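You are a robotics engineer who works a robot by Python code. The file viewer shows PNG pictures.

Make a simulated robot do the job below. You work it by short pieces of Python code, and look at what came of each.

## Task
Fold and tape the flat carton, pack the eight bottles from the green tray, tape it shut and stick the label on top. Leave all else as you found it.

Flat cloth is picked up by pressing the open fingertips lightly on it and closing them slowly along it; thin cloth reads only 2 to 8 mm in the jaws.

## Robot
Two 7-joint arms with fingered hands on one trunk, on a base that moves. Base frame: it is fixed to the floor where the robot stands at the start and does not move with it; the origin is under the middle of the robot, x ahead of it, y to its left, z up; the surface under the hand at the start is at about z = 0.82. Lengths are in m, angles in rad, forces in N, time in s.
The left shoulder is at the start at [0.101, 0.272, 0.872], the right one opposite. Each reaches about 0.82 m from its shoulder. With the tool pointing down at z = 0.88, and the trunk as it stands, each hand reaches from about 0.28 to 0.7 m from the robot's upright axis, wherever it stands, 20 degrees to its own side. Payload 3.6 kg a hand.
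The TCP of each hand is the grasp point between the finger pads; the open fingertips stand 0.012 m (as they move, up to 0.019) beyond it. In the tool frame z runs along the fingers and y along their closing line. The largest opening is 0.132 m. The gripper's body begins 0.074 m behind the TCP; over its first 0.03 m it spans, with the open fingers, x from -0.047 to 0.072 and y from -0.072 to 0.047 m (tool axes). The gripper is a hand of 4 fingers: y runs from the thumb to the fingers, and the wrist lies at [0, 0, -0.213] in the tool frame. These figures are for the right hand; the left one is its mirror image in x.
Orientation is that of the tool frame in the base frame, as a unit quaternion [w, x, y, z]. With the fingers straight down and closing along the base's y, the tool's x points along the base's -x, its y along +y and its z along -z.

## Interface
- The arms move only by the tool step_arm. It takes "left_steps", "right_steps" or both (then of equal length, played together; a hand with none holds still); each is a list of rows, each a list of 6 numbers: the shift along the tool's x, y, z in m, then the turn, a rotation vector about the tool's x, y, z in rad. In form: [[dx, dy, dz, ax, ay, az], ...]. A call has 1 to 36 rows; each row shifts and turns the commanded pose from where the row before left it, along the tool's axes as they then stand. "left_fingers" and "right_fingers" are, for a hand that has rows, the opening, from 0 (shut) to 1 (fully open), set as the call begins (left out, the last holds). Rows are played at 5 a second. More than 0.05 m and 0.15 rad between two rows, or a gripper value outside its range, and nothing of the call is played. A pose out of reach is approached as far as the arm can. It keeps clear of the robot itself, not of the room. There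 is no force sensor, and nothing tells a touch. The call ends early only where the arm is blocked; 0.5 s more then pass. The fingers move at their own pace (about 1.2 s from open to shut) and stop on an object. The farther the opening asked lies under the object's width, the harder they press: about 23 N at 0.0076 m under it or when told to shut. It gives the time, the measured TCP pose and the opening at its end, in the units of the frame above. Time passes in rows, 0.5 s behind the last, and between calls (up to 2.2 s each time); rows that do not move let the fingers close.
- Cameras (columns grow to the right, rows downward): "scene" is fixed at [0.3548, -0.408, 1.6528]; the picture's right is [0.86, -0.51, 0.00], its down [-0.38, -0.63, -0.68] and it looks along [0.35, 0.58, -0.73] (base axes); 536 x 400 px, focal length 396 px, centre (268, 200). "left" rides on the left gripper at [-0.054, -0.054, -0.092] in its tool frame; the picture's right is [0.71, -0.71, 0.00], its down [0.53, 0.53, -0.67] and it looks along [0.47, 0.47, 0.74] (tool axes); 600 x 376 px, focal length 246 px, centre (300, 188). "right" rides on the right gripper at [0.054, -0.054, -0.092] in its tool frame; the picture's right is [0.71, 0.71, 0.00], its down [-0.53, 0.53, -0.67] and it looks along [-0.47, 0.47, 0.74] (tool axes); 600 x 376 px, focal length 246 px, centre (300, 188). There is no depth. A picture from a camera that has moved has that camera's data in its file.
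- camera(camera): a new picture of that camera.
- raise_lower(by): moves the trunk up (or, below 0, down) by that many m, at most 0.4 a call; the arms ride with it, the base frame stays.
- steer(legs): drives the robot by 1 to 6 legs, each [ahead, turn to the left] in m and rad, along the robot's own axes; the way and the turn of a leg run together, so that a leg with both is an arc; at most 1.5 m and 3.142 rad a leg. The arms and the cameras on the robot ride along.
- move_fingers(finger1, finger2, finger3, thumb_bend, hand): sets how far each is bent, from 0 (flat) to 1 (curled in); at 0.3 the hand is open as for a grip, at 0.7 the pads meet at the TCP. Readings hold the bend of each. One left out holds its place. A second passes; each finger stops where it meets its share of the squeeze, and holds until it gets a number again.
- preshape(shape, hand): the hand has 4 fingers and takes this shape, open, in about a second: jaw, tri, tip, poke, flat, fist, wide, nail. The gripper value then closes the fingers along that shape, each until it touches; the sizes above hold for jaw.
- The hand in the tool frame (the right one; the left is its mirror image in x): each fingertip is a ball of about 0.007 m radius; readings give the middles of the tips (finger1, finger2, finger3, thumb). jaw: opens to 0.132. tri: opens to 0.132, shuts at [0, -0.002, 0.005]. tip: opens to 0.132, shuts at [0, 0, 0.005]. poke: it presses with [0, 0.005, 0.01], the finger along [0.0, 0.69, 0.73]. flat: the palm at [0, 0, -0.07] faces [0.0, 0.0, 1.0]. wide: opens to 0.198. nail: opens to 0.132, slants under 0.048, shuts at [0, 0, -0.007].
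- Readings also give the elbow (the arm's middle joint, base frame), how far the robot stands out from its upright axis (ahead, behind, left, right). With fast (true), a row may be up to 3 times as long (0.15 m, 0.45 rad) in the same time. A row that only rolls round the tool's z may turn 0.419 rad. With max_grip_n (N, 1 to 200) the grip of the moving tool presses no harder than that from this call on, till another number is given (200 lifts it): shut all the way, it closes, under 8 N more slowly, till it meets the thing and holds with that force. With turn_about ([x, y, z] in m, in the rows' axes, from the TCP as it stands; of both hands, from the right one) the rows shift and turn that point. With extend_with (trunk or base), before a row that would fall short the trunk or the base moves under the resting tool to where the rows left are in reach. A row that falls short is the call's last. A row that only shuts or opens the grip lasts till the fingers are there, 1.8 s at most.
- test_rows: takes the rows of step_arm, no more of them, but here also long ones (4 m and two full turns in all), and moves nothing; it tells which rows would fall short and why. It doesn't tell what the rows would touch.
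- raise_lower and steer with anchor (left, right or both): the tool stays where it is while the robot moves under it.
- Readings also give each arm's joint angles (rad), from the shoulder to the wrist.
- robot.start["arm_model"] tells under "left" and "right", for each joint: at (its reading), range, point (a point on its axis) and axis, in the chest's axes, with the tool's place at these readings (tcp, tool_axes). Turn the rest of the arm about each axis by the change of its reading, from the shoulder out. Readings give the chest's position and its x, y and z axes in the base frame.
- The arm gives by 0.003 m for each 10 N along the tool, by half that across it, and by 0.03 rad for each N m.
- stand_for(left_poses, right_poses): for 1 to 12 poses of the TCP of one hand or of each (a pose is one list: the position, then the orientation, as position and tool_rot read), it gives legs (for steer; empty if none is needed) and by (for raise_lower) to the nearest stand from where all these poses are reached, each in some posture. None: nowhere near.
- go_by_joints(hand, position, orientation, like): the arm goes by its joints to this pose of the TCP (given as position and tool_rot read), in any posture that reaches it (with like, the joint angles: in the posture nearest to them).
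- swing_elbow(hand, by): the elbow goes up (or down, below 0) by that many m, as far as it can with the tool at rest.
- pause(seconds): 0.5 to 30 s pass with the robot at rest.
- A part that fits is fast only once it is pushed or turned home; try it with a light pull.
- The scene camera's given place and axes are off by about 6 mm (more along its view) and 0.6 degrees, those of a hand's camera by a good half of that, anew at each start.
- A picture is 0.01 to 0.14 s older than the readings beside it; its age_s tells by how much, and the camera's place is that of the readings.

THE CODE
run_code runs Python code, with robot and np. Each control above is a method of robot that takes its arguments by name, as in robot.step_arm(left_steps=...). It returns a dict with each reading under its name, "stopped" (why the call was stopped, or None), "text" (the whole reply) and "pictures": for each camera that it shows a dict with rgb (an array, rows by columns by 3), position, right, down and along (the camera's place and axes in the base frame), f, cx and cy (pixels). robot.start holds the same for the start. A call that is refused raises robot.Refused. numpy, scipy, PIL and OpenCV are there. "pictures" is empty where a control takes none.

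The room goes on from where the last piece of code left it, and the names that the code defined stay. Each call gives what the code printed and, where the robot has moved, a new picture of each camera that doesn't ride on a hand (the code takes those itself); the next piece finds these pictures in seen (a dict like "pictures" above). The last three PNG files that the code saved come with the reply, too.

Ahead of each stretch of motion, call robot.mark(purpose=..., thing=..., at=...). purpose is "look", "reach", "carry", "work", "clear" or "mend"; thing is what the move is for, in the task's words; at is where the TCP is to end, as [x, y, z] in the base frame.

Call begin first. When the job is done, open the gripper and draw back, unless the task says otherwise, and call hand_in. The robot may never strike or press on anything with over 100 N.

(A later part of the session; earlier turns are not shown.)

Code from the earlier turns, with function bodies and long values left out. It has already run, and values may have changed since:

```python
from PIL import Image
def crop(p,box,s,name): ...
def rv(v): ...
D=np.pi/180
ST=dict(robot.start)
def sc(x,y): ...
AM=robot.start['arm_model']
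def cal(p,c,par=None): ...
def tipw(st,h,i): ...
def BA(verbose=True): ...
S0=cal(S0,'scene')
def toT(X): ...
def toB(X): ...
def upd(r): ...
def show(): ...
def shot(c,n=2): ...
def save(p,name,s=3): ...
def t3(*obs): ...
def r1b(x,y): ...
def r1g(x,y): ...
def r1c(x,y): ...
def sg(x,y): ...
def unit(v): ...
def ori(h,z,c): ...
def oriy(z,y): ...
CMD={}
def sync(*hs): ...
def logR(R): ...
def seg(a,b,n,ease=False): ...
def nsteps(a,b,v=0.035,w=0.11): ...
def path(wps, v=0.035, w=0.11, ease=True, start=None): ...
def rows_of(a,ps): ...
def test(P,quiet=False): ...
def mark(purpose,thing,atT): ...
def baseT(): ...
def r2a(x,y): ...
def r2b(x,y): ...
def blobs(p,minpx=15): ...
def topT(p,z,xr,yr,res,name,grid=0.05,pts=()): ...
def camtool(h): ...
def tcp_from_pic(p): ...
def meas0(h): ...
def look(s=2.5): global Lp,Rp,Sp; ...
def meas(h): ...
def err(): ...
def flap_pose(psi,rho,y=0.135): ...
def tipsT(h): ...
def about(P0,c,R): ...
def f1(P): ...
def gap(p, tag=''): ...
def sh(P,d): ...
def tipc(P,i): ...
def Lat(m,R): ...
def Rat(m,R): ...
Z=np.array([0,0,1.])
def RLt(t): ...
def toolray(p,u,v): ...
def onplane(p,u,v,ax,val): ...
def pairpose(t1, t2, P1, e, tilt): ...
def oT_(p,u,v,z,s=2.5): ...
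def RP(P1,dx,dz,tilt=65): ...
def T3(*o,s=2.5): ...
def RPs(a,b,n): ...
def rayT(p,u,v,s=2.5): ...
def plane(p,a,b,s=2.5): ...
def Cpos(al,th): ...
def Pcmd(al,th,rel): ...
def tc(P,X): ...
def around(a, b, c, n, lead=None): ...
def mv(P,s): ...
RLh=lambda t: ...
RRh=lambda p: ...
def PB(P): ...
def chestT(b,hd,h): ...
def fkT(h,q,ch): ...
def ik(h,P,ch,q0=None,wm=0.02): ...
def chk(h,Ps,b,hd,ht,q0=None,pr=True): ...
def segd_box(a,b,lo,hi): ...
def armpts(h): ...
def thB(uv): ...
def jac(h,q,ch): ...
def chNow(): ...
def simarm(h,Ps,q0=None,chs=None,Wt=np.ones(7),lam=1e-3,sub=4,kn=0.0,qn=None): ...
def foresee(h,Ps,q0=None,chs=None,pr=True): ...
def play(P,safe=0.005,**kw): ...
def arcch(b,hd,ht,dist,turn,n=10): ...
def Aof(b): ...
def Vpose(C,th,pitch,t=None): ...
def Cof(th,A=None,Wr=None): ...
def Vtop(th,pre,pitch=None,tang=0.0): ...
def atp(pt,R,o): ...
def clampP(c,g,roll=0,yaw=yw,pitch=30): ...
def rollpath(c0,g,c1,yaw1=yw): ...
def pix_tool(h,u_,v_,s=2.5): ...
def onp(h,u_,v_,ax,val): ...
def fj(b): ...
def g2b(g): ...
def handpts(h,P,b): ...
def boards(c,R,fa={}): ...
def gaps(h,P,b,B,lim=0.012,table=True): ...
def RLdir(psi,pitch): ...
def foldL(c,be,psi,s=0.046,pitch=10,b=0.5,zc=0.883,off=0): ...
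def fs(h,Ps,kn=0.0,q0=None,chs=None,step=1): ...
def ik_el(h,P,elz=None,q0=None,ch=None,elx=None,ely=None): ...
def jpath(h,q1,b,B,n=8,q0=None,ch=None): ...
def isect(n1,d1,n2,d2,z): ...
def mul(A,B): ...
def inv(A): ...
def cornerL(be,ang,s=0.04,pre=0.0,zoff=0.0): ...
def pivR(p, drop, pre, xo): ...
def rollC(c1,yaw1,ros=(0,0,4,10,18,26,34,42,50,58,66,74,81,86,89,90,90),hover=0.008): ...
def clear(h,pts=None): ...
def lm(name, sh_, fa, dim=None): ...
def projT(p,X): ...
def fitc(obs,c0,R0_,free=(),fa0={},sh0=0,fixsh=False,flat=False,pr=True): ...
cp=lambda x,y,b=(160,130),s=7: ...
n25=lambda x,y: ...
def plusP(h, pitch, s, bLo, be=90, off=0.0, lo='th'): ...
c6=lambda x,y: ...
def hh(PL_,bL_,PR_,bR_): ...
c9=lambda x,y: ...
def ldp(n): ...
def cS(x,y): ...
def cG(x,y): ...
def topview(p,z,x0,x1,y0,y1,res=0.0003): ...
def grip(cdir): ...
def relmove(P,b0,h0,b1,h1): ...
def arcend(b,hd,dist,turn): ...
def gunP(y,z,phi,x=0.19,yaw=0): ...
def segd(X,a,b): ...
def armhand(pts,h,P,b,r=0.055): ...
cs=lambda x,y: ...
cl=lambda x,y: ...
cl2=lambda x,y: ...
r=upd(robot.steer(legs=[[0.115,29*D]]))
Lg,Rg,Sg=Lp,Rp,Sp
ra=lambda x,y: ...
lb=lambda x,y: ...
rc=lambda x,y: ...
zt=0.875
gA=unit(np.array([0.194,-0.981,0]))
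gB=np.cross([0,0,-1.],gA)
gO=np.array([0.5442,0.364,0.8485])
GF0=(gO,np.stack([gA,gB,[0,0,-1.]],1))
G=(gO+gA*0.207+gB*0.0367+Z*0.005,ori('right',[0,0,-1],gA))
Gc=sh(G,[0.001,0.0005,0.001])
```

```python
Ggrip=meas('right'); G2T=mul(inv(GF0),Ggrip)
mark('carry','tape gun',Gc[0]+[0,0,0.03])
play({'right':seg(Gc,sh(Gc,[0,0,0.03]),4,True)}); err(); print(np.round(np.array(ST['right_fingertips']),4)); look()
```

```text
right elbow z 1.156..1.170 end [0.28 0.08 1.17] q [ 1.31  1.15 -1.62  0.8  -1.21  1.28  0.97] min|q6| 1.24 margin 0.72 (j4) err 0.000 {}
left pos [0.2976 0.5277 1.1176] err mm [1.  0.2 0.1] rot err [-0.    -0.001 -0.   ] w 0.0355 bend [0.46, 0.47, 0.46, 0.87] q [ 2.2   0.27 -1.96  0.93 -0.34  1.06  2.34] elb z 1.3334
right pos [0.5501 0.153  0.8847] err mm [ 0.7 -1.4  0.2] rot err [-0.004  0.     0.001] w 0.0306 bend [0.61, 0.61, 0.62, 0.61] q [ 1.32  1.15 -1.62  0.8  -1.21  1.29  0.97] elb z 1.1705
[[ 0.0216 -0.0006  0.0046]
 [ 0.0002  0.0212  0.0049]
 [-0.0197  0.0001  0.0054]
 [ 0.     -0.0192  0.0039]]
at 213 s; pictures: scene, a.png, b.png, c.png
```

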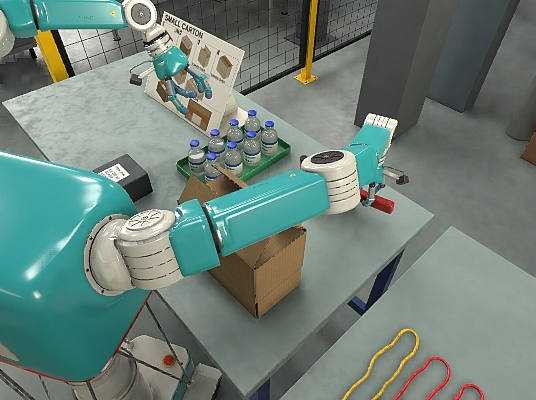

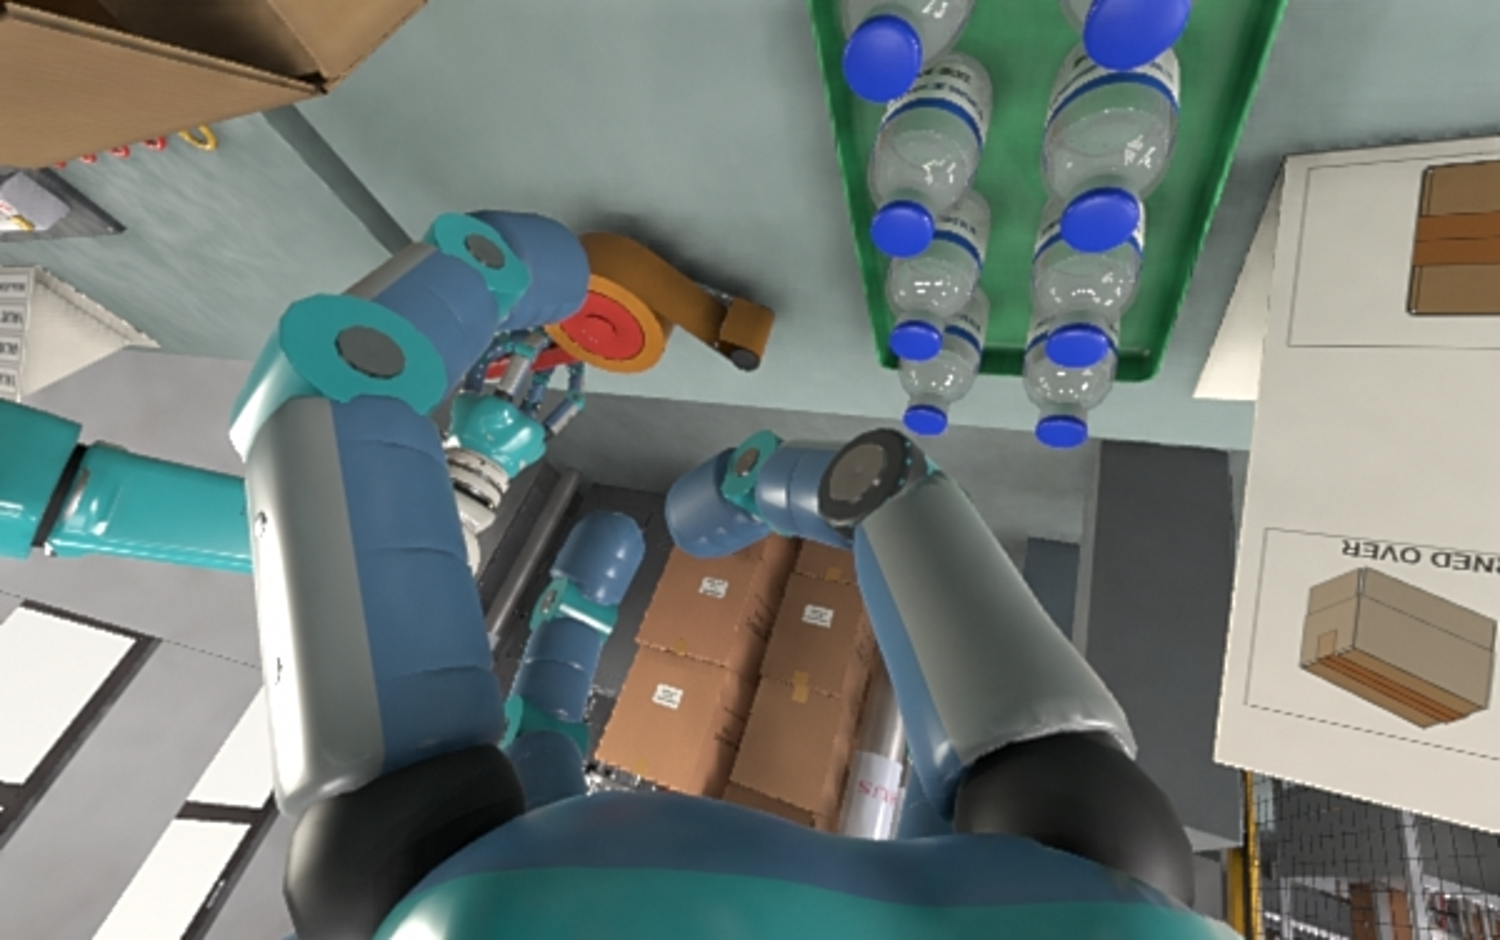

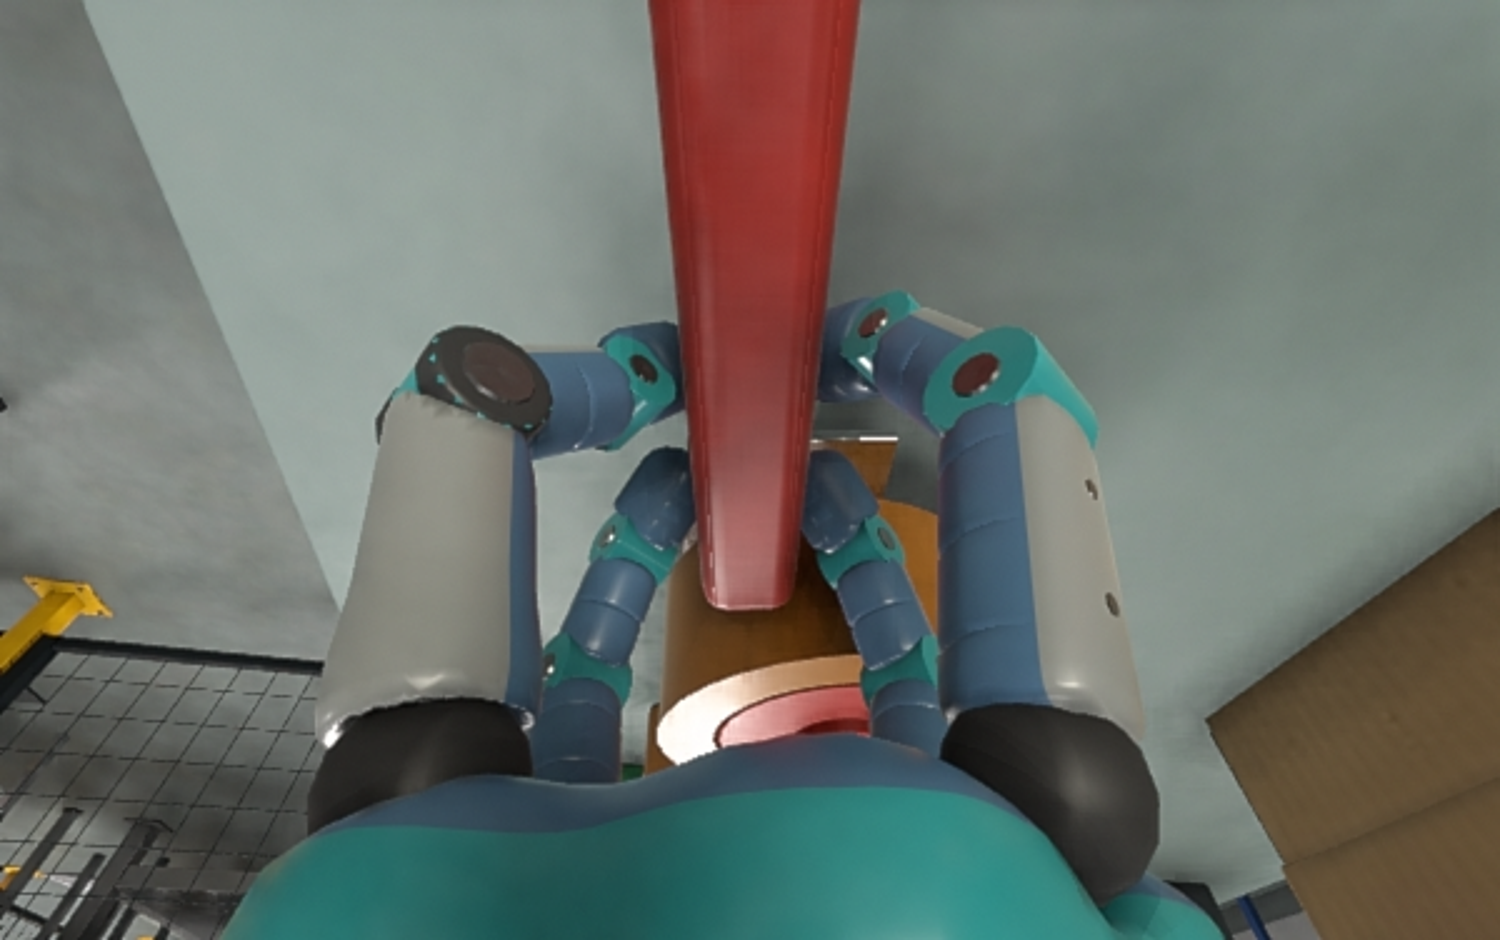

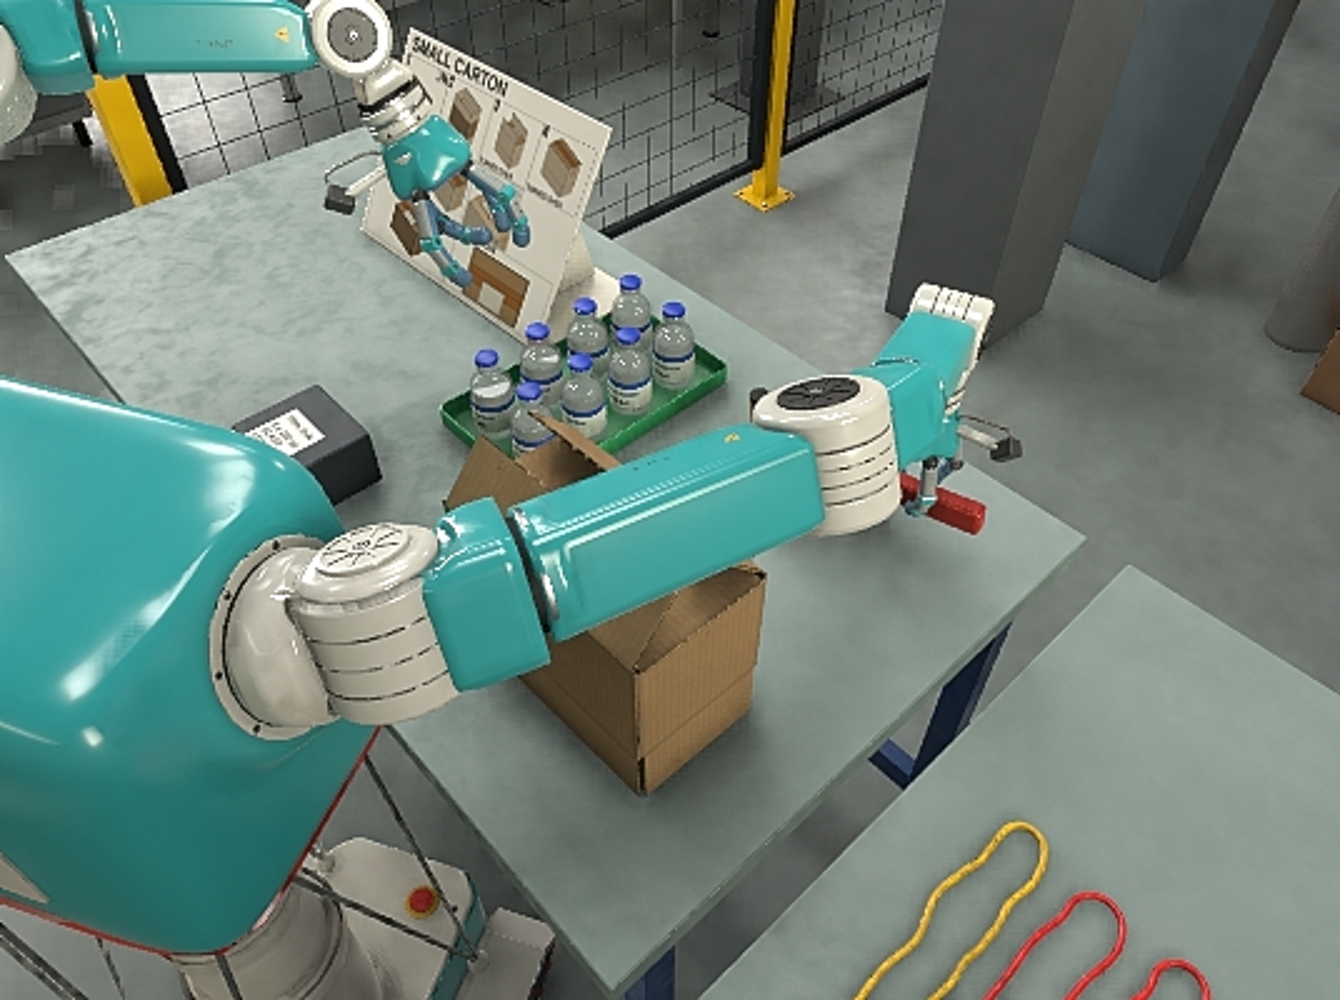

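```python
print('roller top now',T3((Lp,743,358),(Sp,757,397)), 'rigid would be',(mul(meas('right'),inv(G2T))[0]+[0,0,0.026]))
bN,hN=baseT(); hN=np.degrees(hN); HT=0.305
keys=[(0.04,0.99,-10),(0.09,0.985,-10),(0.09,1.025,-10),(0.105,1.035,-5),(0.2,1.035,5),(0.35,1.035,15),(0.362,1.023,35),(0.362,0.95,56),(0.37,0.95,30)]
def drive(b,hd,legs):
    b=np.array(b,float)
    for d_,t_ in legs:
        # as observed: the chord runs nearer the start heading than a true arc
        b,hd=arcend(b,hd,d_,t_)
    return b,hd
for legs in [[(-0.18,0),(0,-38)],[(-0.19,0),(0,-30)],[(-0.15,0),(0,-45)]]:
    bE,hE=drive(bN,hN,legs); print(legs,bE,hE)
    carE=mul(gunP(-0.20,0.99,-10,x=0.15,yaw=-25),G2T); carN=relmove(carE,bE,hE,bN,hN); print(carN[0],carN[1][:,2])
    Ps=path({'right':[sh(CMD['right'],[0,0,0.05]),carN]},v=0.03)['right']; o=fs('right',Ps,step=6)
    Ps=path({'right':[mul(gunP(*k,x=0.195),G2T) for k in keys]},v=0.03,start={'right':carE})['right']
    o=fs('right',Ps,q0=o[-1][0],chs=[chestT(bE,hE,HT)],step=5)
```

```text
roller top now (array([0.5373, 0.364 , 0.8873]), [[-0.0, -0.5], [0.1, -0.3]]) rigid would be [0.5439 0.3631 0.9061]
[(-0.18, 0), (0, -38)] [-0.3556  0.2875] -8.117855632528403
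[0.5108 0.2346 1.188 ] [0.9752 0.2214 0.0002]
0 [0.549 0.154 0.91 ] q [ 1.36  1.18 -1.62  0.82 -1.21  1.32  0.98] elb [0.28 0.07 1.18] wr [0.55 0.15 1.07] {} 
6 [0.541 0.171 0.988] q [ 1.57  1.41 -1.7   1.41 -1.61  1.21  1.23] elb [0.25 0.02 1.24] wr [0.49 0.19 1.14] {} 
12 [0.526 0.203 1.087] q [ 1.7   1.6  -1.74  1.98 -2.37  1.21  1.38] elb [ 0.21 -0.02  1.27] wr [0.4  0.22 1.17] {} 
18 [0.513 0.229 1.171] q [ 1.65  1.74 -1.71  2.19 -2.86  1.08  1.3 ] elb [ 0.18 -0.06  1.26] wr [0.36 0.2  1.18] {} 0.029
20 [0.511 0.235 1.188] q [ 1.51  1.78 -1.57  2.22 -2.86  1.04  1.27] elb [ 0.18 -0.07  1.26] wr [0.35 0.2  1.18] {} 0.050
0 [ 0.122 -0.246  1.188] q [ 1.47  1.76 -1.49  2.23 -2.86  1.04  1.25] elb [-0.32 -0.29  1.25] wr [-0.03 -0.18  1.18] {} 0.048
5 [ 0.169 -0.098  1.188] q [ 1.18  1.42 -1.02  2.24 -2.86  1.08  0.99] elb [-0.24 -0.29  1.19] wr [ 0.01 -0.08  1.18] {} 0.038
10 [0.191 0.019 1.183] q [ 1.13  1.03 -0.87  2.2  -2.86  1.23  0.75] elb [-0.15 -0.23  1.13] wr [0.03 0.02 1.17] {} 0.045
15 [0.191 0.071 1.239] q [ 1.46  0.97 -1.04  2.14 -2.86  1.35  0.71] elb [-0.11 -0.2   1.2 ] wr [0.03 0.07 1.23] {} 0.017
20 [0.191 0.201 1.244] q [ 1.83  0.65 -1.36  1.95 -2.86  1.53  0.8 ] elb [-0.06 -0.08  1.27] wr [0.03 0.2  1.24] {} 0.001
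25 [0.191 0.352 1.244] q [ 1.99  0.19 -1.38  1.51 -2.81  1.55  0.68] elb [-0.06  0.07  1.27] wr [0.03 0.35 1.24] {} 
30 [0.191 0.452 1.213] q [ 2.1  -0.17 -1.47  1.03 -2.72  1.42  0.37] elb [-0.09  0.18  1.25] wr [0.03 0.45 1.21] {} 
35 [0.191 0.514 1.095] q [ 1.97 -0.4  -1.67  0.67 -2.76  1.33  0.13] elb [-0.11  0.22  1.18] wr [0.06 0.47 1.12] {} 0.075
40 [0.191 0.443 1.147] q [ 1.96 -0.19 -1.53  1.08 -2.85  1.47  0.53] elb [-0.08  0.17  1.21] wr [0.03 0.44 1.15] {} 
[(-0.19, 0), (0, -30)] [-0.3643  0.2826] -0.11785563252840348
[0.4891 0.1458 1.188 ] [0.9965 0.0835 0.0002]
0 [0.549 0.154 0.91 ] q [ 1.36  1.18 -1.62  0.82 -1.21  1.32  0.98] elb [0.28 0.07 1.18] wr [0.55 0.15 1.07] {} 
6 [0.536 0.152 0.992] q [ 1.58  1.46 -1.71  1.45 -1.64  1.22  1.24] elb [0.24 0.01 1.25] wr [0.48 0.18 1.14] {} 
12 [0.511 0.149 1.097] q [ 1.69  1.74 -1.74  2.08 -2.44  1.25  1.35] elb [ 0.18 -0.06  1.27] wr [0.38 0.18 1.18] {} 
18 [0.491 0.146 1.18 ] q [ 1.57  1.98 -1.68  2.3  -2.86  1.07  1.28] elb [ 0.13 -0.1   1.26] wr [0.33 0.14 1.18] {} 0.042
19 [0.489 0.146 1.188] q [ 1.5   2.   -1.62  2.32 -2.86  1.05  1.29] elb [ 0.12 -0.1   1.26] wr [0.32 0.13 1.18] {} 0.053
0 [ 0.122 -0.246  1.188] q [ 1.48  1.98 -1.57  2.34 -2.86  1.05  1.28] elb [-0.32 -0.29  1.26] wr [-0.03 -0.18  1.18] {} 0.051
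5 [ 0.169 -0.098  1.188] q [ 1.18  1.66 -1.1   2.36 -2.86  1.12  1.13] elb [-0.23 -0.29  1.23] wr [ 0.01 -0.08  1.18] {} 0.041
10 [0.191 0.019 1.183] q [ 1.1   1.23 -0.88  2.32 -2.86  1.31  0.85] elb [-0.13 -0.25  1.15] wr [0.03 0.02 1.17] {} 0.044
15 [0.191 0.071 1.239] q [ 1.39  1.13 -0.99  2.25 -2.86  1.44  0.73] elb [-0.09 -0.21  1.2 ] wr [0.03 0.07 1.24] {} 0.013
20 [0.191 0.201 1.244] q [ 1.77  0.78 -1.32  2.06 -2.86  1.64  0.77] elb [-0.03 -0.09  1.26] wr [0.03 0.2  1.24] {} 0.002
25 [0.191 0.352 1.244] q [ 1.93  0.31 -1.38  1.6  -2.83  1.66  0.66] elb [-0.02  0.06  1.27] wr [0.03 0.35 1.24] {} 
30 [0.191 0.452 1.213] q [ 2.03 -0.03 -1.48  1.15 -2.75  1.53  0.36] elb [-0.06  0.17  1.26] wr [0.03 0.45 1.21] {} 
35 [0.191 0.514 1.095] q [ 1.9  -0.4  -1.69  0.58 -2.76  1.33  0.1 ] elb [-0.11  0.24  1.17] wr [0.06 0.5  1.11] {} 0.034
40 [0.191 0.443 1.147] q [ 1.91 -0.05 -1.56  1.2  -2.84  1.57  0.55] elb [-0.05  0.16  1.22] wr [0.03 0.44 1.15] {} 
[(-0.15, 0), (0, -45)] [-0.3296  0.3025] -15.117855632528403
[0.5151 0.2932 1.188 ] [0.9409 0.3386 0.0002]
0 [0.549 0.154 0.91 ] q [ 1.36  1.18 -1.62  0.82 -1.21  1.32  0.98] elb [0.28 0.07 1.18] wr [0.55 0.15 1.07] {} 
6 [0.542 0.184 0.988] q [ 1.57  1.4  -1.69  1.41 -1.61  1.19  1.23] elb [0.25 0.03 1.24] wr [0.49 0.2  1.14] {} 
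12 [0.529 0.238 1.087] q [ 1.7   1.55 -1.73  1.96 -2.38  1.16  1.4 ] elb [ 0.22 -0.01  1.27] wr [0.4  0.24 1.17] {} 
18 [0.517 0.284 1.171] q [ 1.64  1.64 -1.68  2.14 -2.86  1.03  1.31] elb [ 0.21 -0.03  1.26] wr [0.36 0.24 1.18] {} 0.031
20 [0.515 0.293 1.188] q [ 1.47  1.66 -1.49  2.15 -2.86  0.98  1.25] elb [ 0.21 -0.04  1.25] wr [0.36 0.24 1.18] {} 0.049
0 [ 0.122 -0.246  1.188] q [ 1.42  1.64 -1.4   2.17 -2.86  0.98  1.21] elb [-0.33 -0.28  1.24] wr [-0.03 -0.18  1.18] {} 0.046
5 [ 0.169 -0.098  1.188] q [ 1.1   1.26 -0.88  2.19 -2.86  1.02  0.84] elb [-0.25 -0.27  1.16] wr [ 0.01 -0.07  1.18] {} 0.032
10 [0.191 0.019 1.183] q [ 1.06  0.85 -0.75  2.16 -2.86  1.17  0.57] elb [-0.17 -0.21  1.08] wr [0.03 0.03 1.17] {} 0.042
15 [0.191 0.071 1.239] q [ 1.38  0.83 -0.92  2.12 -2.86  1.31  0.59] elb [-0.12 -0.19  1.16] wr [0.03 0.07 1.23] {} 0.020
20 [0.191 0.201 1.244] q [ 1.84  0.58 -1.33  1.96 -2.86  1.49  0.79] elb [-0.08 -0.08  1.27] wr [0.03 0.2  1.24] {} 0.003
25 [0.191 0.352 1.244] q [ 2.02  0.13 -1.36  1.54 -2.81  1.53  0.69] elb [-0.06  0.07  1.28] wr [0.03 0.35 1.24] {} 
30 [0.191 0.452 1.213] q [ 2.16 -0.21 -1.44  1.09 -2.72  1.41  0.39] elb [-0.09  0.18  1.26] wr [0.03 0.45 1.21] {} 
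35 [0.191 0.514 1.095] q [ 2.05 -0.4  -1.64  0.69 -2.74  1.31  0.16] elb [-0.1   0.21  1.2 ] wr [0.09 0.45 1.15] {} 0.126
40 [0.191 0.443 1.147] q [ 2.01 -0.25 -1.51  1.14 -2.84  1.46  0.56] elb [-0.08  0.17  1.22] wr [0.03 0.44 1.15] {}
at 213 s; pictures: none, as the robot has not moved
```

```python
rgR=np.array(AM['right']['range'])
def swivel(h,P,ch,q0,n=60,st=0.06):
    # trace the self-motion without limits
    def fix(q):
        for _ in range(25):
            J,p,R,pts=jac(h,q,ch); e=np.concatenate([P[0]-p,logR(P[1]@R.T)]); dq=J.T@np.linalg.solve(J@J.T+1e-5*np.eye(6),e); q=q+dq*min(1,0.3/(abs(dq).max()+1e-9))
            if np.linalg.norm(e)<1e-5: break
        return q,J,pts,np.linalg.norm(e)
    q,J,pts,e=fix(np.array(q0,float)); out=[(q,pts,e)]
    for sg in (1,-1):
        qq=out[0][0] if sg==1 else q; JJ=J; prev=None; qq=q
        for i in range(n):
            nv=np.linalg.svd(JJ)[2][-1]
            if prev is None: nv=nv*np.sign(nv[2])*sg
            elif nv@prev<0: nv=-nv
            prev=nv; qq,JJ,pp,ee=fix(qq+nv*st); out=out+[(qq,pp,ee)] if sg==1 else [(qq,pp,ee)]+out
    return out
def marg(h,q): rg=np.array(AM[h]['range']); return np.minimum(q-rg[:,0],rg[:,1]-q)
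def flip(q,s5=1,s7=-1): q=np.array(q); return np.array([*q[:4],q[4]+s5*np.pi,-q[5],q[6]+s7*np.pi])
for bb,hh_ in [((-0.34,0.35),-5),((-0.38,0.36),0)]:
  ch=chestT(bb,hh_,HT); print(bb,hh_)
  for k in [keys[0],keys[1],keys[4],keys[5],keys[7]]:
    P=mul(gunP(*k,x=0.195),G2T); sw=swivel('right',P,ch,[2.3,1.0,-1.9,2.0,-2.6,1.3,0.9],n=35,st=0.1)
    for nm,f in (('same',lambda q:q),('flip',flip)):
        ok=[(f(q),p) for q,p,e in sw if e<1e-3 and marg('right',f(q)).min()>0.08]
        if ok:
            best=max(ok,key=lambda x:marg('right',x[0]).min()); print('  ',k,nm,'elb z %.2f..%.2f'%(min(p[3][2] for q,p in ok),max(p[3][2] for q,p in ok)),'best',np.round(best[0],2),np.round(best[1][3],2))
        else: print('  ',k,nm,'none')
```

```text
(-0.34, 0.35) -5
   (0.04, 0.99, -10) same none
   (0.04, 0.99, -10) flip elb z 1.04..1.34 best [ 0.61  1.2  -0.28  2.22  0.25 -0.94 -2.67] [-0.22 -0.22  1.08]
   (0.09, 0.985, -10) same none
   (0.09, 0.985, -10) flip elb z 1.02..1.36 best [ 0.7   1.02 -0.35  2.27  0.16 -1.12 -2.73] [-0.17 -0.19  1.05]
   (0.2, 1.035, 5) same elb z 1.37..1.46 best [ 2.63  0.72 -2.38  2.19 -2.73  1.18  1.67] [-0.16  0.03  1.45]
   (0.2, 1.035, 5) flip elb z 1.12..1.46 best [ 2.5   0.83 -2.22  2.2   0.4  -1.25 -1.64] [-0.14 -0.01  1.43]
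   (0.35, 1.035, 15) same elb z 1.29..1.43 best [ 2.48  0.33 -1.95  1.77 -2.39  1.34  1.21] [-0.11  0.15  1.4 ]
   (0.35, 1.035, 15) flip elb z 1.16..1.43 best [ 2.39  0.37 -1.85  1.77  0.68 -1.42 -2.02] [-0.09  0.13  1.39]
   (0.362, 0.95, 56) same elb z 1.20..1.26 best [ 2.04 -0.23 -1.79  1.13 -2.65  1.5   0.32] [-0.07  0.26  1.22]
   (0.362, 0.95, 56) flip elb z 1.20..1.26 best [ 2.04 -0.23 -1.79  1.13  0.49 -1.5  -2.82] [-0.07  0.26  1.22]
(-0.38, 0.36) 0
   (0.04, 0.99, -10) same elb z 0.98..0.98 best [ 0.5   0.79  0.12  2.14 -2.78  1.03 -0.11] [-0.19 -0.13  0.98]
   (0.04, 0.99, -10) flip elb z 1.04..1.32 best [ 0.53  1.29 -0.22  2.14  0.25 -0.87 -2.62] [-0.23 -0.21  1.1 ]
   (0.09, 0.985, -10) same none
   (0.09, 0.985, -10) flip elb z 1.02..1.34 best [ 0.66  1.17 -0.34  2.2   0.16 -1.04 -2.63] [-0.19 -0.19  1.08]
   (0.2, 1.035, 5) same elb z 1.42..1.44 best [ 2.59  0.81 -2.45  2.15 -2.77  1.15  1.63] [-0.17  0.02  1.44]
   (0.2, 1.035, 5) flip elb z 1.11..1.44 best [ 1.41  0.98 -0.97  2.16  0.18 -1.49 -2.63] [-0.08 -0.09  1.19]
   (0.35, 1.035, 15) same elb z 1.30..1.43 best [ 2.48  0.39 -2.08  1.75 -2.41  1.28  1.24] [-0.13  0.15  1.41]
   (0.35, 1.035, 15) flip elb z 1.16..1.43 best [ 2.34  0.46 -1.92  1.76  0.64 -1.39 -2.03] [-0.1   0.13  1.38]
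   (0.362, 0.95, 56) same elb z 1.21..1.27 best [ 2.07 -0.14 -1.94  1.14 -2.55  1.42  0.4 ] [-0.09  0.27  1.24]
   (0.362, 0.95, 56) flip elb z 1.21..1.27 best [ 2.07 -0.14 -1.94  1.14  0.59 -1.42 -2.74] [-0.09  0.27  1.24]
at 213 s; pictures: none, as the robot has not moved
```

```python
def gunpts(Gf):
    L=[];Rr=[];N=[]
    for zz in (-0.02,0,0.02):
        L.append([0,0,zz]);Rr.append(0.012);N.append('roller'); L.append([0.012,0.022,zz]);Rr.append(0.005);N.append('blade')
        for a in np.arange(0,360,20)*D: L.append([0.105+0.0465*np.cos(a),0.0617+0.0465*np.sin(a),zz]);Rr.append(0.008);N.append('roll')
    for a in np.linspace(0.17,0.28,6): L.append([a,0.0367,0]);Rr.append(0.015);N.append('handle')
    for a,b in [(0.03,0.005),(0.1,0.012),(0.175,0.025),(0.175,0.075)]: L.append([a,b,0.027]);Rr.append(0.003);N.append('plate')
    return Gf[0]+np.array(L)@Gf[1].T,np.array(Rr),N
ch=chNow()
tgt=mul(gunP(0.24,0.99,-10,x=0.55,yaw=12),G2T); print(tgt[0])
sw=swivel('right',tgt,ch,[1.6,1.6,-1.6,2.0,0.3,-1.0,-1.9],n=12,st=0.12)
for q,p,e in sw[::3]: print(np.round(q,2),np.round(p[3],2),'%.2f'%marg('right',q).min())
up=sh(CMD['right'],[0,0,0.07]); q0=simarm('right',[up])[-1][0]
qT=min(sw,key=lambda x:abs(x[1][3][2]-1.30))[0]; print(q0,qT)
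for s in np.linspace(0,1,11):
    p,R,pts=fkT('right',q0+(qT-q0)*s,ch); Gf=mul((p,R),inv(G2T)); X,Rr,N=gunpts(Gf); print('%.1f'%s,np.round(p,3),'z',np.round(R[:,2],2),'roller',np.round(Gf[0],3),'lowest %.3f'%(X[:,2]-Rr).min(),'minx %.2f'%X[:,0].min(),'maxy %.2f'%X[:,1].max(),'elb',np.round(pts[3],2))
```

```text
[0.5606 0.1701 1.188 ]
[ 2.43  1.76 -2.69  1.96 -0.2  -0.78 -1.57] [ 0.16 -0.06  1.3 ] -0.12
[ 2.22  1.81 -2.42  1.97 -0.16 -0.77 -1.66] [ 0.16 -0.07  1.28] 0.14
[ 1.98  1.83 -2.16  1.98 -0.14 -0.76 -1.71] [ 0.16 -0.07  1.27] 0.41
[ 1.74  1.84 -1.9   1.99 -0.11 -0.76 -1.75] [ 0.16 -0.08  1.26] 0.53
[ 1.5   1.85 -1.63  1.99 -0.09 -0.76 -1.78] [ 0.16 -0.08  1.26] 0.52
[ 1.26  1.85 -1.37  1.99 -0.06 -0.76 -1.81] [ 0.16 -0.08  1.25] 0.52
[ 1.01  1.84 -1.11  1.98 -0.04 -0.76 -1.85] [ 0.16 -0.08  1.25] 0.53
[ 0.78  1.82 -0.84  1.97 -0.01 -0.75 -1.89] [ 0.16 -0.09  1.24] 0.54
[ 0.55  1.79 -0.58  1.96  0.02 -0.75 -1.96] [ 0.16 -0.09  1.23] 0.55
[ 1.4391  1.218  -1.6231  0.843  -1.2208  1.404   0.9914] [ 2.4337  1.7582 -2.6869  1.9566 -0.1973 -0.7777 -1.5714]
0.0 [0.549 0.154 0.954] z [ 0. -0. -1.] roller [0.543 0.364 0.951] lowest 0.919 minx 0.46 maxy 0.36 elb [0.28 0.07 1.21]
0.1 [0.573 0.189 0.982] z [ 0.17  0.14 -0.98] roller [0.505 0.388 0.994] lowest 0.939 minx 0.45 maxy 0.39 elb [0.27 0.06 1.23]
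0.2 [0.588 0.22  1.013] z [ 0.31  0.28 -0.91] roller [0.47  0.394 1.022] lowest 0.952 minx 0.45 maxy 0.40 elb [0.26 0.05 1.25]
0.3 [0.597 0.245 1.046] z [ 0.42  0.41 -0.81] roller [0.446 0.39  1.034] lowest 0.962 minx 0.44 maxy 0.40 elb [0.25 0.04 1.27]
0.4 [0.602 0.262 1.08 ] z [ 0.53  0.51 -0.68] roller [0.435 0.383 1.035] lowest 0.972 minx 0.42 maxy 0.39 elb [0.24 0.02 1.28]
0.5 [0.602 0.27  1.114] z [ 0.62  0.57 -0.53] roller [0.44  0.375 1.031] lowest 0.984 minx 0.43 maxy 0.39 elb [0.22 0.01 1.29]
0.6 [0.6   0.267 1.144] z [ 0.71  0.59 -0.38] roller [0.459 0.366 1.025] lowest 0.998 minx 0.44 maxy 0.38 elb [ 0.21 -0.01  1.3 ]
0.7 [0.596 0.253 1.169] z [ 0.79  0.56 -0.24] roller [0.486 0.352 1.019] lowest 1.003 minx 0.47 maxy 0.36 elb [ 0.2  -0.02  1.3 ]
0.8 [0.589 0.231 1.186] z [ 0.87  0.48 -0.12] roller [0.516 0.328 1.014] lowest 1.000 minx 0.50 maxy 0.34 elb [ 0.18 -0.04  1.31]
0.9 [0.577 0.202 1.192] z [ 0.93  0.36 -0.04] roller [0.54  0.291 1.005] lowest 0.993 minx 0.52 maxy 0.30 elb [ 0.17 -0.05  1.3 ]
1.0 [0.561 0.17  1.188] z [0.98 0.2  0.  ] roller [0.55 0.24 0.99] lowest 0.978 minx 0.53 maxy 0.24 elb [ 0.16 -0.06  1.3 ]
at 213 s; pictures: none, as the robot has not moved
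```

```python
from scipy.spatial.transform import Rotation as Rot
oB=toB(np.zeros(3)); MB=np.stack([toB(e)-oB for e in np.eye(3)],1)
def quatB(R):
    x,y,z,w=Rot.from_matrix(MB@R).as_quat(); return [float(w),float(x),float(y),float(z)]
print(quatB(meas('right')[1]),ST['right_tool_rot'],toB(meas('right')[0]),ST['right_position'])
def gobj(h,P,like):
    r=upd(robot.go_by_joints(hand=h,position=[float(v) for v in toB(P[0])],orientation=quatB(P[1]),like=[float(v) for v in like])); CMD[h]=P; return r
mark('carry','tape gun',tgt[0])
play({'right':seg(CMD['right'],up,4,True)})
t0=ST['time_s']; r=gobj('right',tgt,[1.6,1.85,-1.75,1.99,-0.1,-0.76,-1.77]); print(r['stopped'],ST['time_s']-t0,r['text'][-80:]); err(); look()
```

```text
[-0.0007892716058226186, -0.5580818406538061, 0.8297838383810247, -0.0016786138464388316] [-0.001, -0.558, 0.83, -0.002] [0.9611 0.0888 0.8847] [0.9607, 0.0891, 0.8846]
  right elbow z 1.177..1.205 end [0.28 0.07 1.2 ] q [ 1.44  1.22 -1.61  0.84 -1.23  1.41  0.99] min|q6| 1.30 margin 0.60 (j6) err 0.000 {}
Traceback (most recent call last):
  File "code182", line 10, in <module>
    t0=ST['time_s']; r=gobj('right',tgt,[1.6,1.85,-1.75,1.99,-0.1,-0.76,-1.77]); print(r['stopped'],ST['time_s']-t0,r['text'][-80:]); err(); look()
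                       ~~~~^^^^^^^^^^^^^^^^^^^^^^^^^^^^^^^^^^^^^^^^^^^^^^^^^^^^
  File "code182", line 7, in gobj
    r=upd(robot.go_by_joints(hand=h,position=[float(v) for v in toB(P[0])],orientation=quatB(P[1]),like=[float(v) for v in like])); CMD[h]=P; return r
          ~~~~~~~~~~~~~~~~~~^^^^^^^^^^^^^^^^^^^^^^^^^^^^^^^^^^^^^^^^^^^^^^^^^^^^^^^^^^^^^^^^^^^^^^^^^^^^^^^^^^^^^^^^^^^^^^^^^^^^^
Refused: it found no way there; nothing moved
at 215 s; pictures: scene
```

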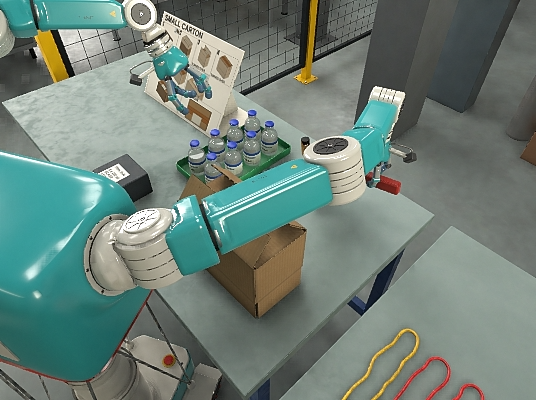

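```python
err(); ch=chNow(); q0=np.array(ST['right_joint angles']); qT=np.array([1.6,1.85,-1.75,1.99,-0.1,-0.76,-1.77]); qT=swivel('right',tgt,ch,qT,n=0)[0][0]
def jrows(h,q0,qT,P0,PT,n,ch,ease=True):
    o=[]; F0=fkT(h,q0,ch)[:2]; FT=fkT(h,qT,ch)[:2]
    for s in np.linspace(0,1,n+1)[1:]:
        if ease: s=0.6*s+0.4*(0.5-0.5*np.cos(np.pi*s))
        p,R,_=fkT(h,q0+(qT-q0)*s,ch); dp=(1-s)*(P0[0]-F0[0])+s*(PT[0]-FT[0]); dw=(1-s)*logR(P0[1]@F0[1].T)+s*logR(PT[1]@FT[1].T)
        o.append((p+dp,rv(dw)@R))
    return o
Ps=jrows('right',q0,qT,CMD['right'],tgt,22,ch)
print(max(np.linalg.norm(logR(a[1].T@b[1])) for a,b in zip([CMD['right']]+Ps,Ps)))
for lam in (1e-3,0.02,0.05):
    o=simarm('right',Ps,lam=lam); print(lam,[np.round(o[i][0][4:],2).tolist() for i in (6,10,12,14,16,18,21)],np.round(o[-1][0][:4],2),o[-1][2])
test({'right':Ps})
```

```text
left pos [0.2975 0.5277 1.1176] err mm [0.9 0.2 0.1] rot err [-0.    -0.001 -0.   ] w 0.036 bend [0.46, 0.47, 0.46, 0.85] q [ 2.2   0.27 -1.96  0.93 -0.34  1.06  2.34] elb z 1.3334
right pos [0.5509 0.1536 0.9541] err mm [ 1.6 -0.8 -0.4] rot err [-0.004  0.    -0.   ] w 0.0303 bend [0.61, 0.61, 0.62, 0.61] q [ 1.44  1.22 -1.61  0.84 -1.23  1.41  0.99] elb z 1.2047
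0.16106232535854448
0.001 [[-1.09, 0.88, 0.28], [-1.07, 0.44, -0.12], [-1.24, 0.19, -0.09], [-2.4, 0.19, 0.84], [-2.8, 0.36, 1.01], [-2.86, 0.55, 0.94], [-2.86, 0.8, 0.62]] [0.23 1.43 0.02 1.94] 0.01293317885147103
0.02 [[-1.09, 0.88, 0.28], [-1.07, 0.44, -0.12], [-1.24, 0.19, -0.09], [-2.36, 0.2, 0.79], [-2.77, 0.37, 0.96], [-2.86, 0.55, 0.93], [-2.86, 0.8, 0.62]] [0.23 1.43 0.02 1.94] 0.012704698897538145
0.05 [[-1.09, 0.88, 0.28], [-1.07, 0.44, -0.12], [-1.23, 0.19, -0.11], [-2.05, 0.12, 0.52], [-2.72, 0.38, 0.88], [-2.86, 0.55, 0.9], [-2.86, 0.8, 0.62]] [0.23 1.43 0.02 1.94] 0.01175885342157521
22 rows; every row is in reach
right fingertips at the last pose, as now bent (base frame): [[0.979, 0.093, 1.201], [0.977, 0.098, 1.171], [0.966, 0.124, 1.177], [0.967, 0.119, 1.204]]
at 215 s; pictures: scene
```

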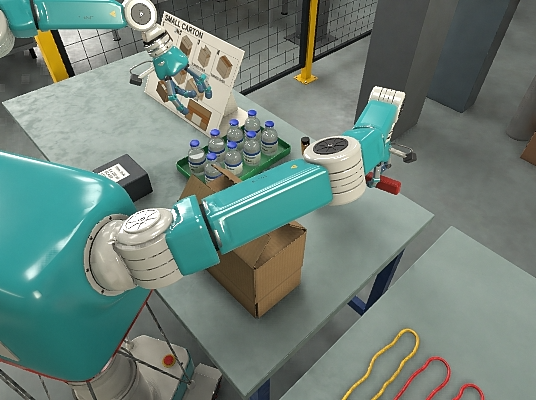

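```python
def steerq(h,q0,wps,ch,stepn=0.02):
    q=np.array(q0,float); Q=[q.copy()]
    for qt,n in wps:
        d0=(np.array(qt)-q)/n
        for i in range(n):
            J,p,R,pts=jac(h,q,ch); nv=np.linalg.svd(J)[2][-1]; d=(np.array(qt)-q)/(n-i); d=d*min(1,1.5*np.linalg.norm(d0)/np.linalg.norm(d)); q=q+d-nv*(nv@d); Q.append(q.copy())
    return np.array(Q)
def resamp(h,Q,ch,P0,v=0.035,w=0.125):
    F=[fkT(h,q,ch)[:2] for q in Q]; s=np.concatenate([[0],np.cumsum([max(np.linalg.norm(a[0]-b[0])/v,np.linalg.norm(logR(a[1].T@b[1]))/w) for a,b in zip(F,F[1:])])]); n=int(np.ceil(s[-1]))
    dp=P0[0]-F[0][0]; dw=logR(P0[1]@F[0][1].T); o=[]
    for t in np.linspace(0,s[-1],n+1)[1:]:
        q=np.array([np.interp(t,s,Q[:,j]) for j in range(7)]); p,R,_=fkT(h,q,ch); o.append((p+dp,rv(dw)@R))
    return o
for mid1,mid2 in [([1.6,1.45,-1.65,1.45,-0.75,0.35,-0.3],[1.6,1.6,-1.65,1.75,-0.75,-0.35,-0.8]),([1.6,1.45,-1.65,1.45,-1.05,0.35,-0.1],[1.6,1.6,-1.65,1.75,-1.05,-0.4,-0.55])]:
    Q=steerq('right',q0,[(mid1,30),(mid2,30),(qT,30)],ch); print(np.round(Q[[30,45,60,75,90]],2))
    Ps=resamp('right',Q,ch,CMD['right']); print(len(Ps),'end',Ps[-1][0],np.round(Ps[-1][1][:,2],2),np.linalg.norm(logR(Ps[-1][1].T@tgt[1])))
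    for lam,Wt,kn in ((1e-3,np.ones(7),0),(0.05,np.ones(7),0),(0.02,np.array([2,2,2,2,1,1,1.]),0),(0.02,np.ones(7),0.005)):
        o=simarm('right',Ps,lam=lam,Wt=Wt,kn=kn); print('   ',lam,np.round(o[-1][0],2),'max step %.2f'%max(abs(a[0]-b[0]).max() for a,b in zip(o,o[1:])))
```

```text
[[ 1.3   1.37 -1.17  1.38 -1.1   0.62 -0.05]
 [ 1.22  1.43 -1.06  1.56 -1.19  0.26 -0.28]
 [ 1.31  1.5  -1.21  1.68 -1.3  -0.04 -0.29]
 [ 1.54  1.68 -1.59  1.83 -0.76 -0.43 -0.94]
 [ 1.65  1.84 -1.8   1.99 -0.1  -0.76 -1.76]]
28 end [0.5603 0.1699 1.1852] [0.98 0.2  0.  ] 0.0033237417820165403
    0.001 [ 1.64  1.84 -1.8   1.99 -0.12 -0.77 -1.75] max step 0.23
    0.05 [ 1.57  1.84 -1.72  1.99 -0.11 -0.76 -1.76] max step 0.24
    0.02 [ 1.34  1.84 -1.47  1.99 -0.08 -0.76 -1.79] max step 0.19
    0.02 [ 1.5   1.85 -1.64  1.99 -0.1  -0.76 -1.77] max step 0.28
[[ 1.36  1.4  -1.27  1.4  -1.27  0.57  0.06]
 [ 1.28  1.46 -1.16  1.57 -1.34  0.19 -0.16]
 [ 1.41  1.55 -1.37  1.7  -1.23 -0.19 -0.38]
 [ 1.56  1.7  -1.63  1.84 -0.68 -0.49 -1.04]
 [ 1.65  1.84 -1.8   1.99 -0.1  -0.76 -1.76]]
27 end [0.5603 0.1701 1.1853] [0.98 0.2  0.  ] 0.003859940851776214
    0.001 [ 1.68  1.84 -1.84  1.99 -0.12 -0.77 -1.74] max step 0.26
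    0.05 [ 1.58  1.84 -1.73  1.99 -0.11 -0.76 -1.75] max step 0.29
    0.02 [ 1.41  1.85 -1.55  1.99 -0.09 -0.76 -1.78] max step 0.23
    0.02 [ 0.29  1.09  0.22  1.95 -2.86  0.88  0.16] max step 0.55
at 215 s; pictures: none, as the robot has not moved
```

```python
Q=steerq('right',q0,[([1.6,1.45,-1.65,1.45,-0.75,0.35,-0.3],30),([1.6,1.6,-1.65,1.75,-0.75,-0.35,-0.8],30),(qT,30)],ch); Ps=resamp('right',Q,ch,CMD['right'],w=0.135)
o=simarm('right',Ps)
for P,(q,pts,e) in list(zip(Ps,o))[::2]:
    Gf=mul(P,inv(G2T)); X,Rr,N=gunpts(Gf); print(np.round(P[0],3),'z',np.round(P[1][:,2],2),'roller',np.round(Gf[0],3),'low %.3f'%(X[:,2]-Rr).min(),'minx %.2f'%X[:,0].min(),'maxy %.2f'%X[:,1].max(),'elb',np.round(pts[3],2))
test({'right':Ps})
```

```text
[0.556 0.171 0.959] z [ 0.05  0.06 -1.  ] roller [0.528 0.379 0.966] low 0.923 minx 0.45 maxy 0.38 elb [0.27 0.06 1.21]
[0.567 0.205 0.972] z [ 0.14  0.19 -0.97] roller [0.495 0.401 0.995] low 0.933 minx 0.45 maxy 0.41 elb [0.27 0.05 1.21]
[0.575 0.241 0.992] z [ 0.23  0.32 -0.92] roller [0.462 0.416 1.02 ] low 0.942 minx 0.44 maxy 0.42 elb [0.27 0.05 1.21]
[0.579 0.276 1.018] z [ 0.3   0.45 -0.84] roller [0.431 0.425 1.039] low 0.953 minx 0.42 maxy 0.43 elb [0.26 0.04 1.21]
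[0.577 0.311 1.048] z [ 0.36  0.57 -0.74] roller [0.404 0.431 1.051] low 0.965 minx 0.40 maxy 0.44 elb [0.26 0.03 1.21]
[0.57  0.346 1.083] z [ 0.4   0.68 -0.61] roller [0.383 0.439 1.057] low 0.979 minx 0.37 maxy 0.45 elb [0.26 0.02 1.21]
[0.56  0.374 1.118] z [ 0.44  0.77 -0.47] roller [0.374 0.45  1.057] low 0.994 minx 0.37 maxy 0.47 elb [0.25 0.01 1.21]
[0.555 0.387 1.157] z [ 0.5   0.81 -0.3 ] roller [0.386 0.459 1.056] low 1.017 minx 0.38 maxy 0.48 elb [0.25 0.01 1.2 ]
[0.542 0.397 1.197] z [ 0.53  0.84 -0.11] roller [0.401 0.473 1.061] low 1.045 minx 0.39 maxy 0.49 elb [ 0.24 -0.    1.2 ]
[0.53  0.378 1.23 ] z [0.57 0.81 0.08] roller [0.43  0.469 1.07 ] low 1.056 minx 0.42 maxy 0.49 elb [ 0.23 -0.02  1.24]
[0.543 0.319 1.241] z [0.72 0.68 0.17] roller [0.488 0.426 1.069] low 1.053 minx 0.47 maxy 0.44 elb [ 0.2  -0.04  1.26]
[0.556 0.257 1.229] z [0.86 0.49 0.15] roller [0.534 0.361 1.048] low 1.033 minx 0.52 maxy 0.37 elb [ 0.19 -0.06  1.26]
[0.562 0.197 1.202] z [0.95 0.3  0.07] roller [0.553 0.282 1.01 ] low 0.997 minx 0.53 maxy 0.29 elb [ 0.17 -0.07  1.26]
26 rows; every row is in reach
right fingertips at the last pose, as now bent (base frame): [[0.979, 0.092, 1.197], [0.977, 0.098, 1.168], [0.965, 0.124, 1.173], [0.967, 0.119, 1.2]]
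at 215 s; pictures: scene
```

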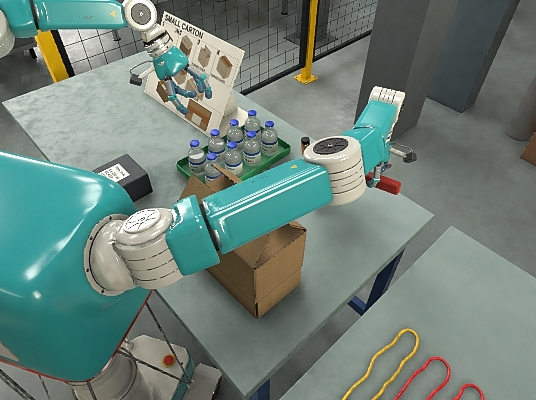

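```python
res=[]
for q2 in (1.55,1.7,1.85):
  for q4 in (1.2,1.4):
    for q1 in (1.6,1.9):
      m1=[q1,q2,-1.75,q4,-0.85,0.35,-0.1]; m2=[q1,q2+0.1,-1.75,q4+0.3,-0.85,-0.35,-0.6]
      Q=steerq('right',q0,[(m1,24),(m2,20),(qT,20)],ch); Pp=resamp('right',Q,ch,CMD['right'],w=0.135)
      ok=[simarm('right',Pp,lam=lam,Wt=Wt,kn=kn,sub=3)[-1][0][5]<0 for lam,Wt,kn in ((0.05,np.ones(7),0),(0.02,np.array([2,2,2,2,1,1,1.]),0),(0.02,np.ones(7),0.005))]
      Lg_=sum(np.linalg.norm(a[0]-b[0]) for a,b in zip(Pp,Pp[1:])); X=np.vstack([gunpts(mul(P,inv(G2T)))[0] for P in Pp])
      res.append((q2,q4,q1,Pp)); print(q2,q4,q1,len(Pp),'len %.2f'%Lg_,ok,'low %.3f minx %.2f maxy %.2f maxx %.2f'%(X[:,2].min(),X[:,0].min(),X[:,1].max(),X[:,0].max()))
```

```text
1.55 1.2 1.6 22 len 0.44 [np.True_, np.True_, np.True_] low 0.928 minx 0.46 maxy 0.39 maxx 0.71
1.55 1.2 1.9 26 len 0.73 [np.True_, np.True_, np.True_] low 0.938 minx 0.46 maxy 0.45 maxx 0.69
1.55 1.4 1.6 23 len 0.47 [np.True_, np.True_, np.True_] low 0.927 minx 0.42 maxy 0.44 maxx 0.66
1.55 1.4 1.9 27 len 0.74 [np.True_, np.True_, np.True_] low 0.936 minx 0.41 maxy 0.50 maxx 0.66
1.7 1.2 1.6 21 len 0.44 [np.True_, np.True_, np.True_] low 0.931 minx 0.46 maxy 0.36 maxx 0.70
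1.7 1.2 1.9 25 len 0.71 [np.True_, np.True_, np.True_] low 0.940 minx 0.46 maxy 0.38 maxx 0.70
1.7 1.4 1.6 22 len 0.36 [np.True_, np.True_, np.True_] low 0.929 minx 0.45 maxy 0.37 maxx 0.67
1.7 1.4 1.9 25 len 0.66 [np.True_, np.True_, np.True_] low 0.938 minx 0.44 maxy 0.42 maxx 0.67
1.85 1.2 1.6 21 len 0.53 [np.True_, np.True_, np.True_] low 0.934 minx 0.46 maxy 0.36 maxx 0.68
1.85 1.2 1.9 25 len 0.72 [np.True_, np.True_, np.True_] low 0.943 minx 0.47 maxy 0.36 maxx 0.69
1.85 1.4 1.6 20 len 0.39 [np.True_, np.True_, np.True_] low 0.932 minx 0.46 maxy 0.36 maxx 0.67
1.85 1.4 1.9 24 len 0.65 [np.True_, np.True_, np.True_] low 0.941 minx 0.46 maxy 0.37 maxx 0.67
at 215 s; pictures: none, as the robot has not moved
```

```python
Ps=[r_[3] for r_ in res if r_[:3]==(1.7,1.4,1.6)][0]
print(max(np.linalg.norm(a[0]-b[0]) for a,b in zip([CMD['right']]+Ps,Ps)),max(np.linalg.norm(logR(a[1].T@b[1])) for a,b in zip([CMD['right']]+Ps,Ps)))
FlipPs=Ps
mark('carry','tape gun',Ps[-1][0])
t0=ST['time_s']; play({'right':Ps}); print(ST['time_s']-t0); err(); look()
```

```text
0.020446130090613395 0.12974297753929687
  right elbow z 1.208..1.262 end [ 0.16 -0.08  1.26] q [ 1.63  1.84 -1.78  1.99 -0.11 -0.77 -1.75] min|q6| 0.04 margin 0.52 (j4) err 0.000 {}
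5.0
left pos [0.2975 0.5277 1.1171] err mm [ 0.9  0.2 -0.4] rot err [-0.    -0.001 -0.   ] w 0.0361 bend [0.46, 0.47, 0.46, 0.84] q [ 2.2   0.26 -1.96  0.94 -0.34  1.06  2.34] elb z 1.3312
right pos [0.5601 0.17   1.1836] err mm [-0.2  0.1 -1.8] rot err [ 0.005  0.006 -0.   ] w 0.0301 bend [0.62, 0.62, 0.62, 0.61] q [ 1.57  1.85 -1.72  2.   -0.1  -0.76 -1.75] elb z 1.263
at 220 s; pictures: scene, a.png, b.png, c.png
```

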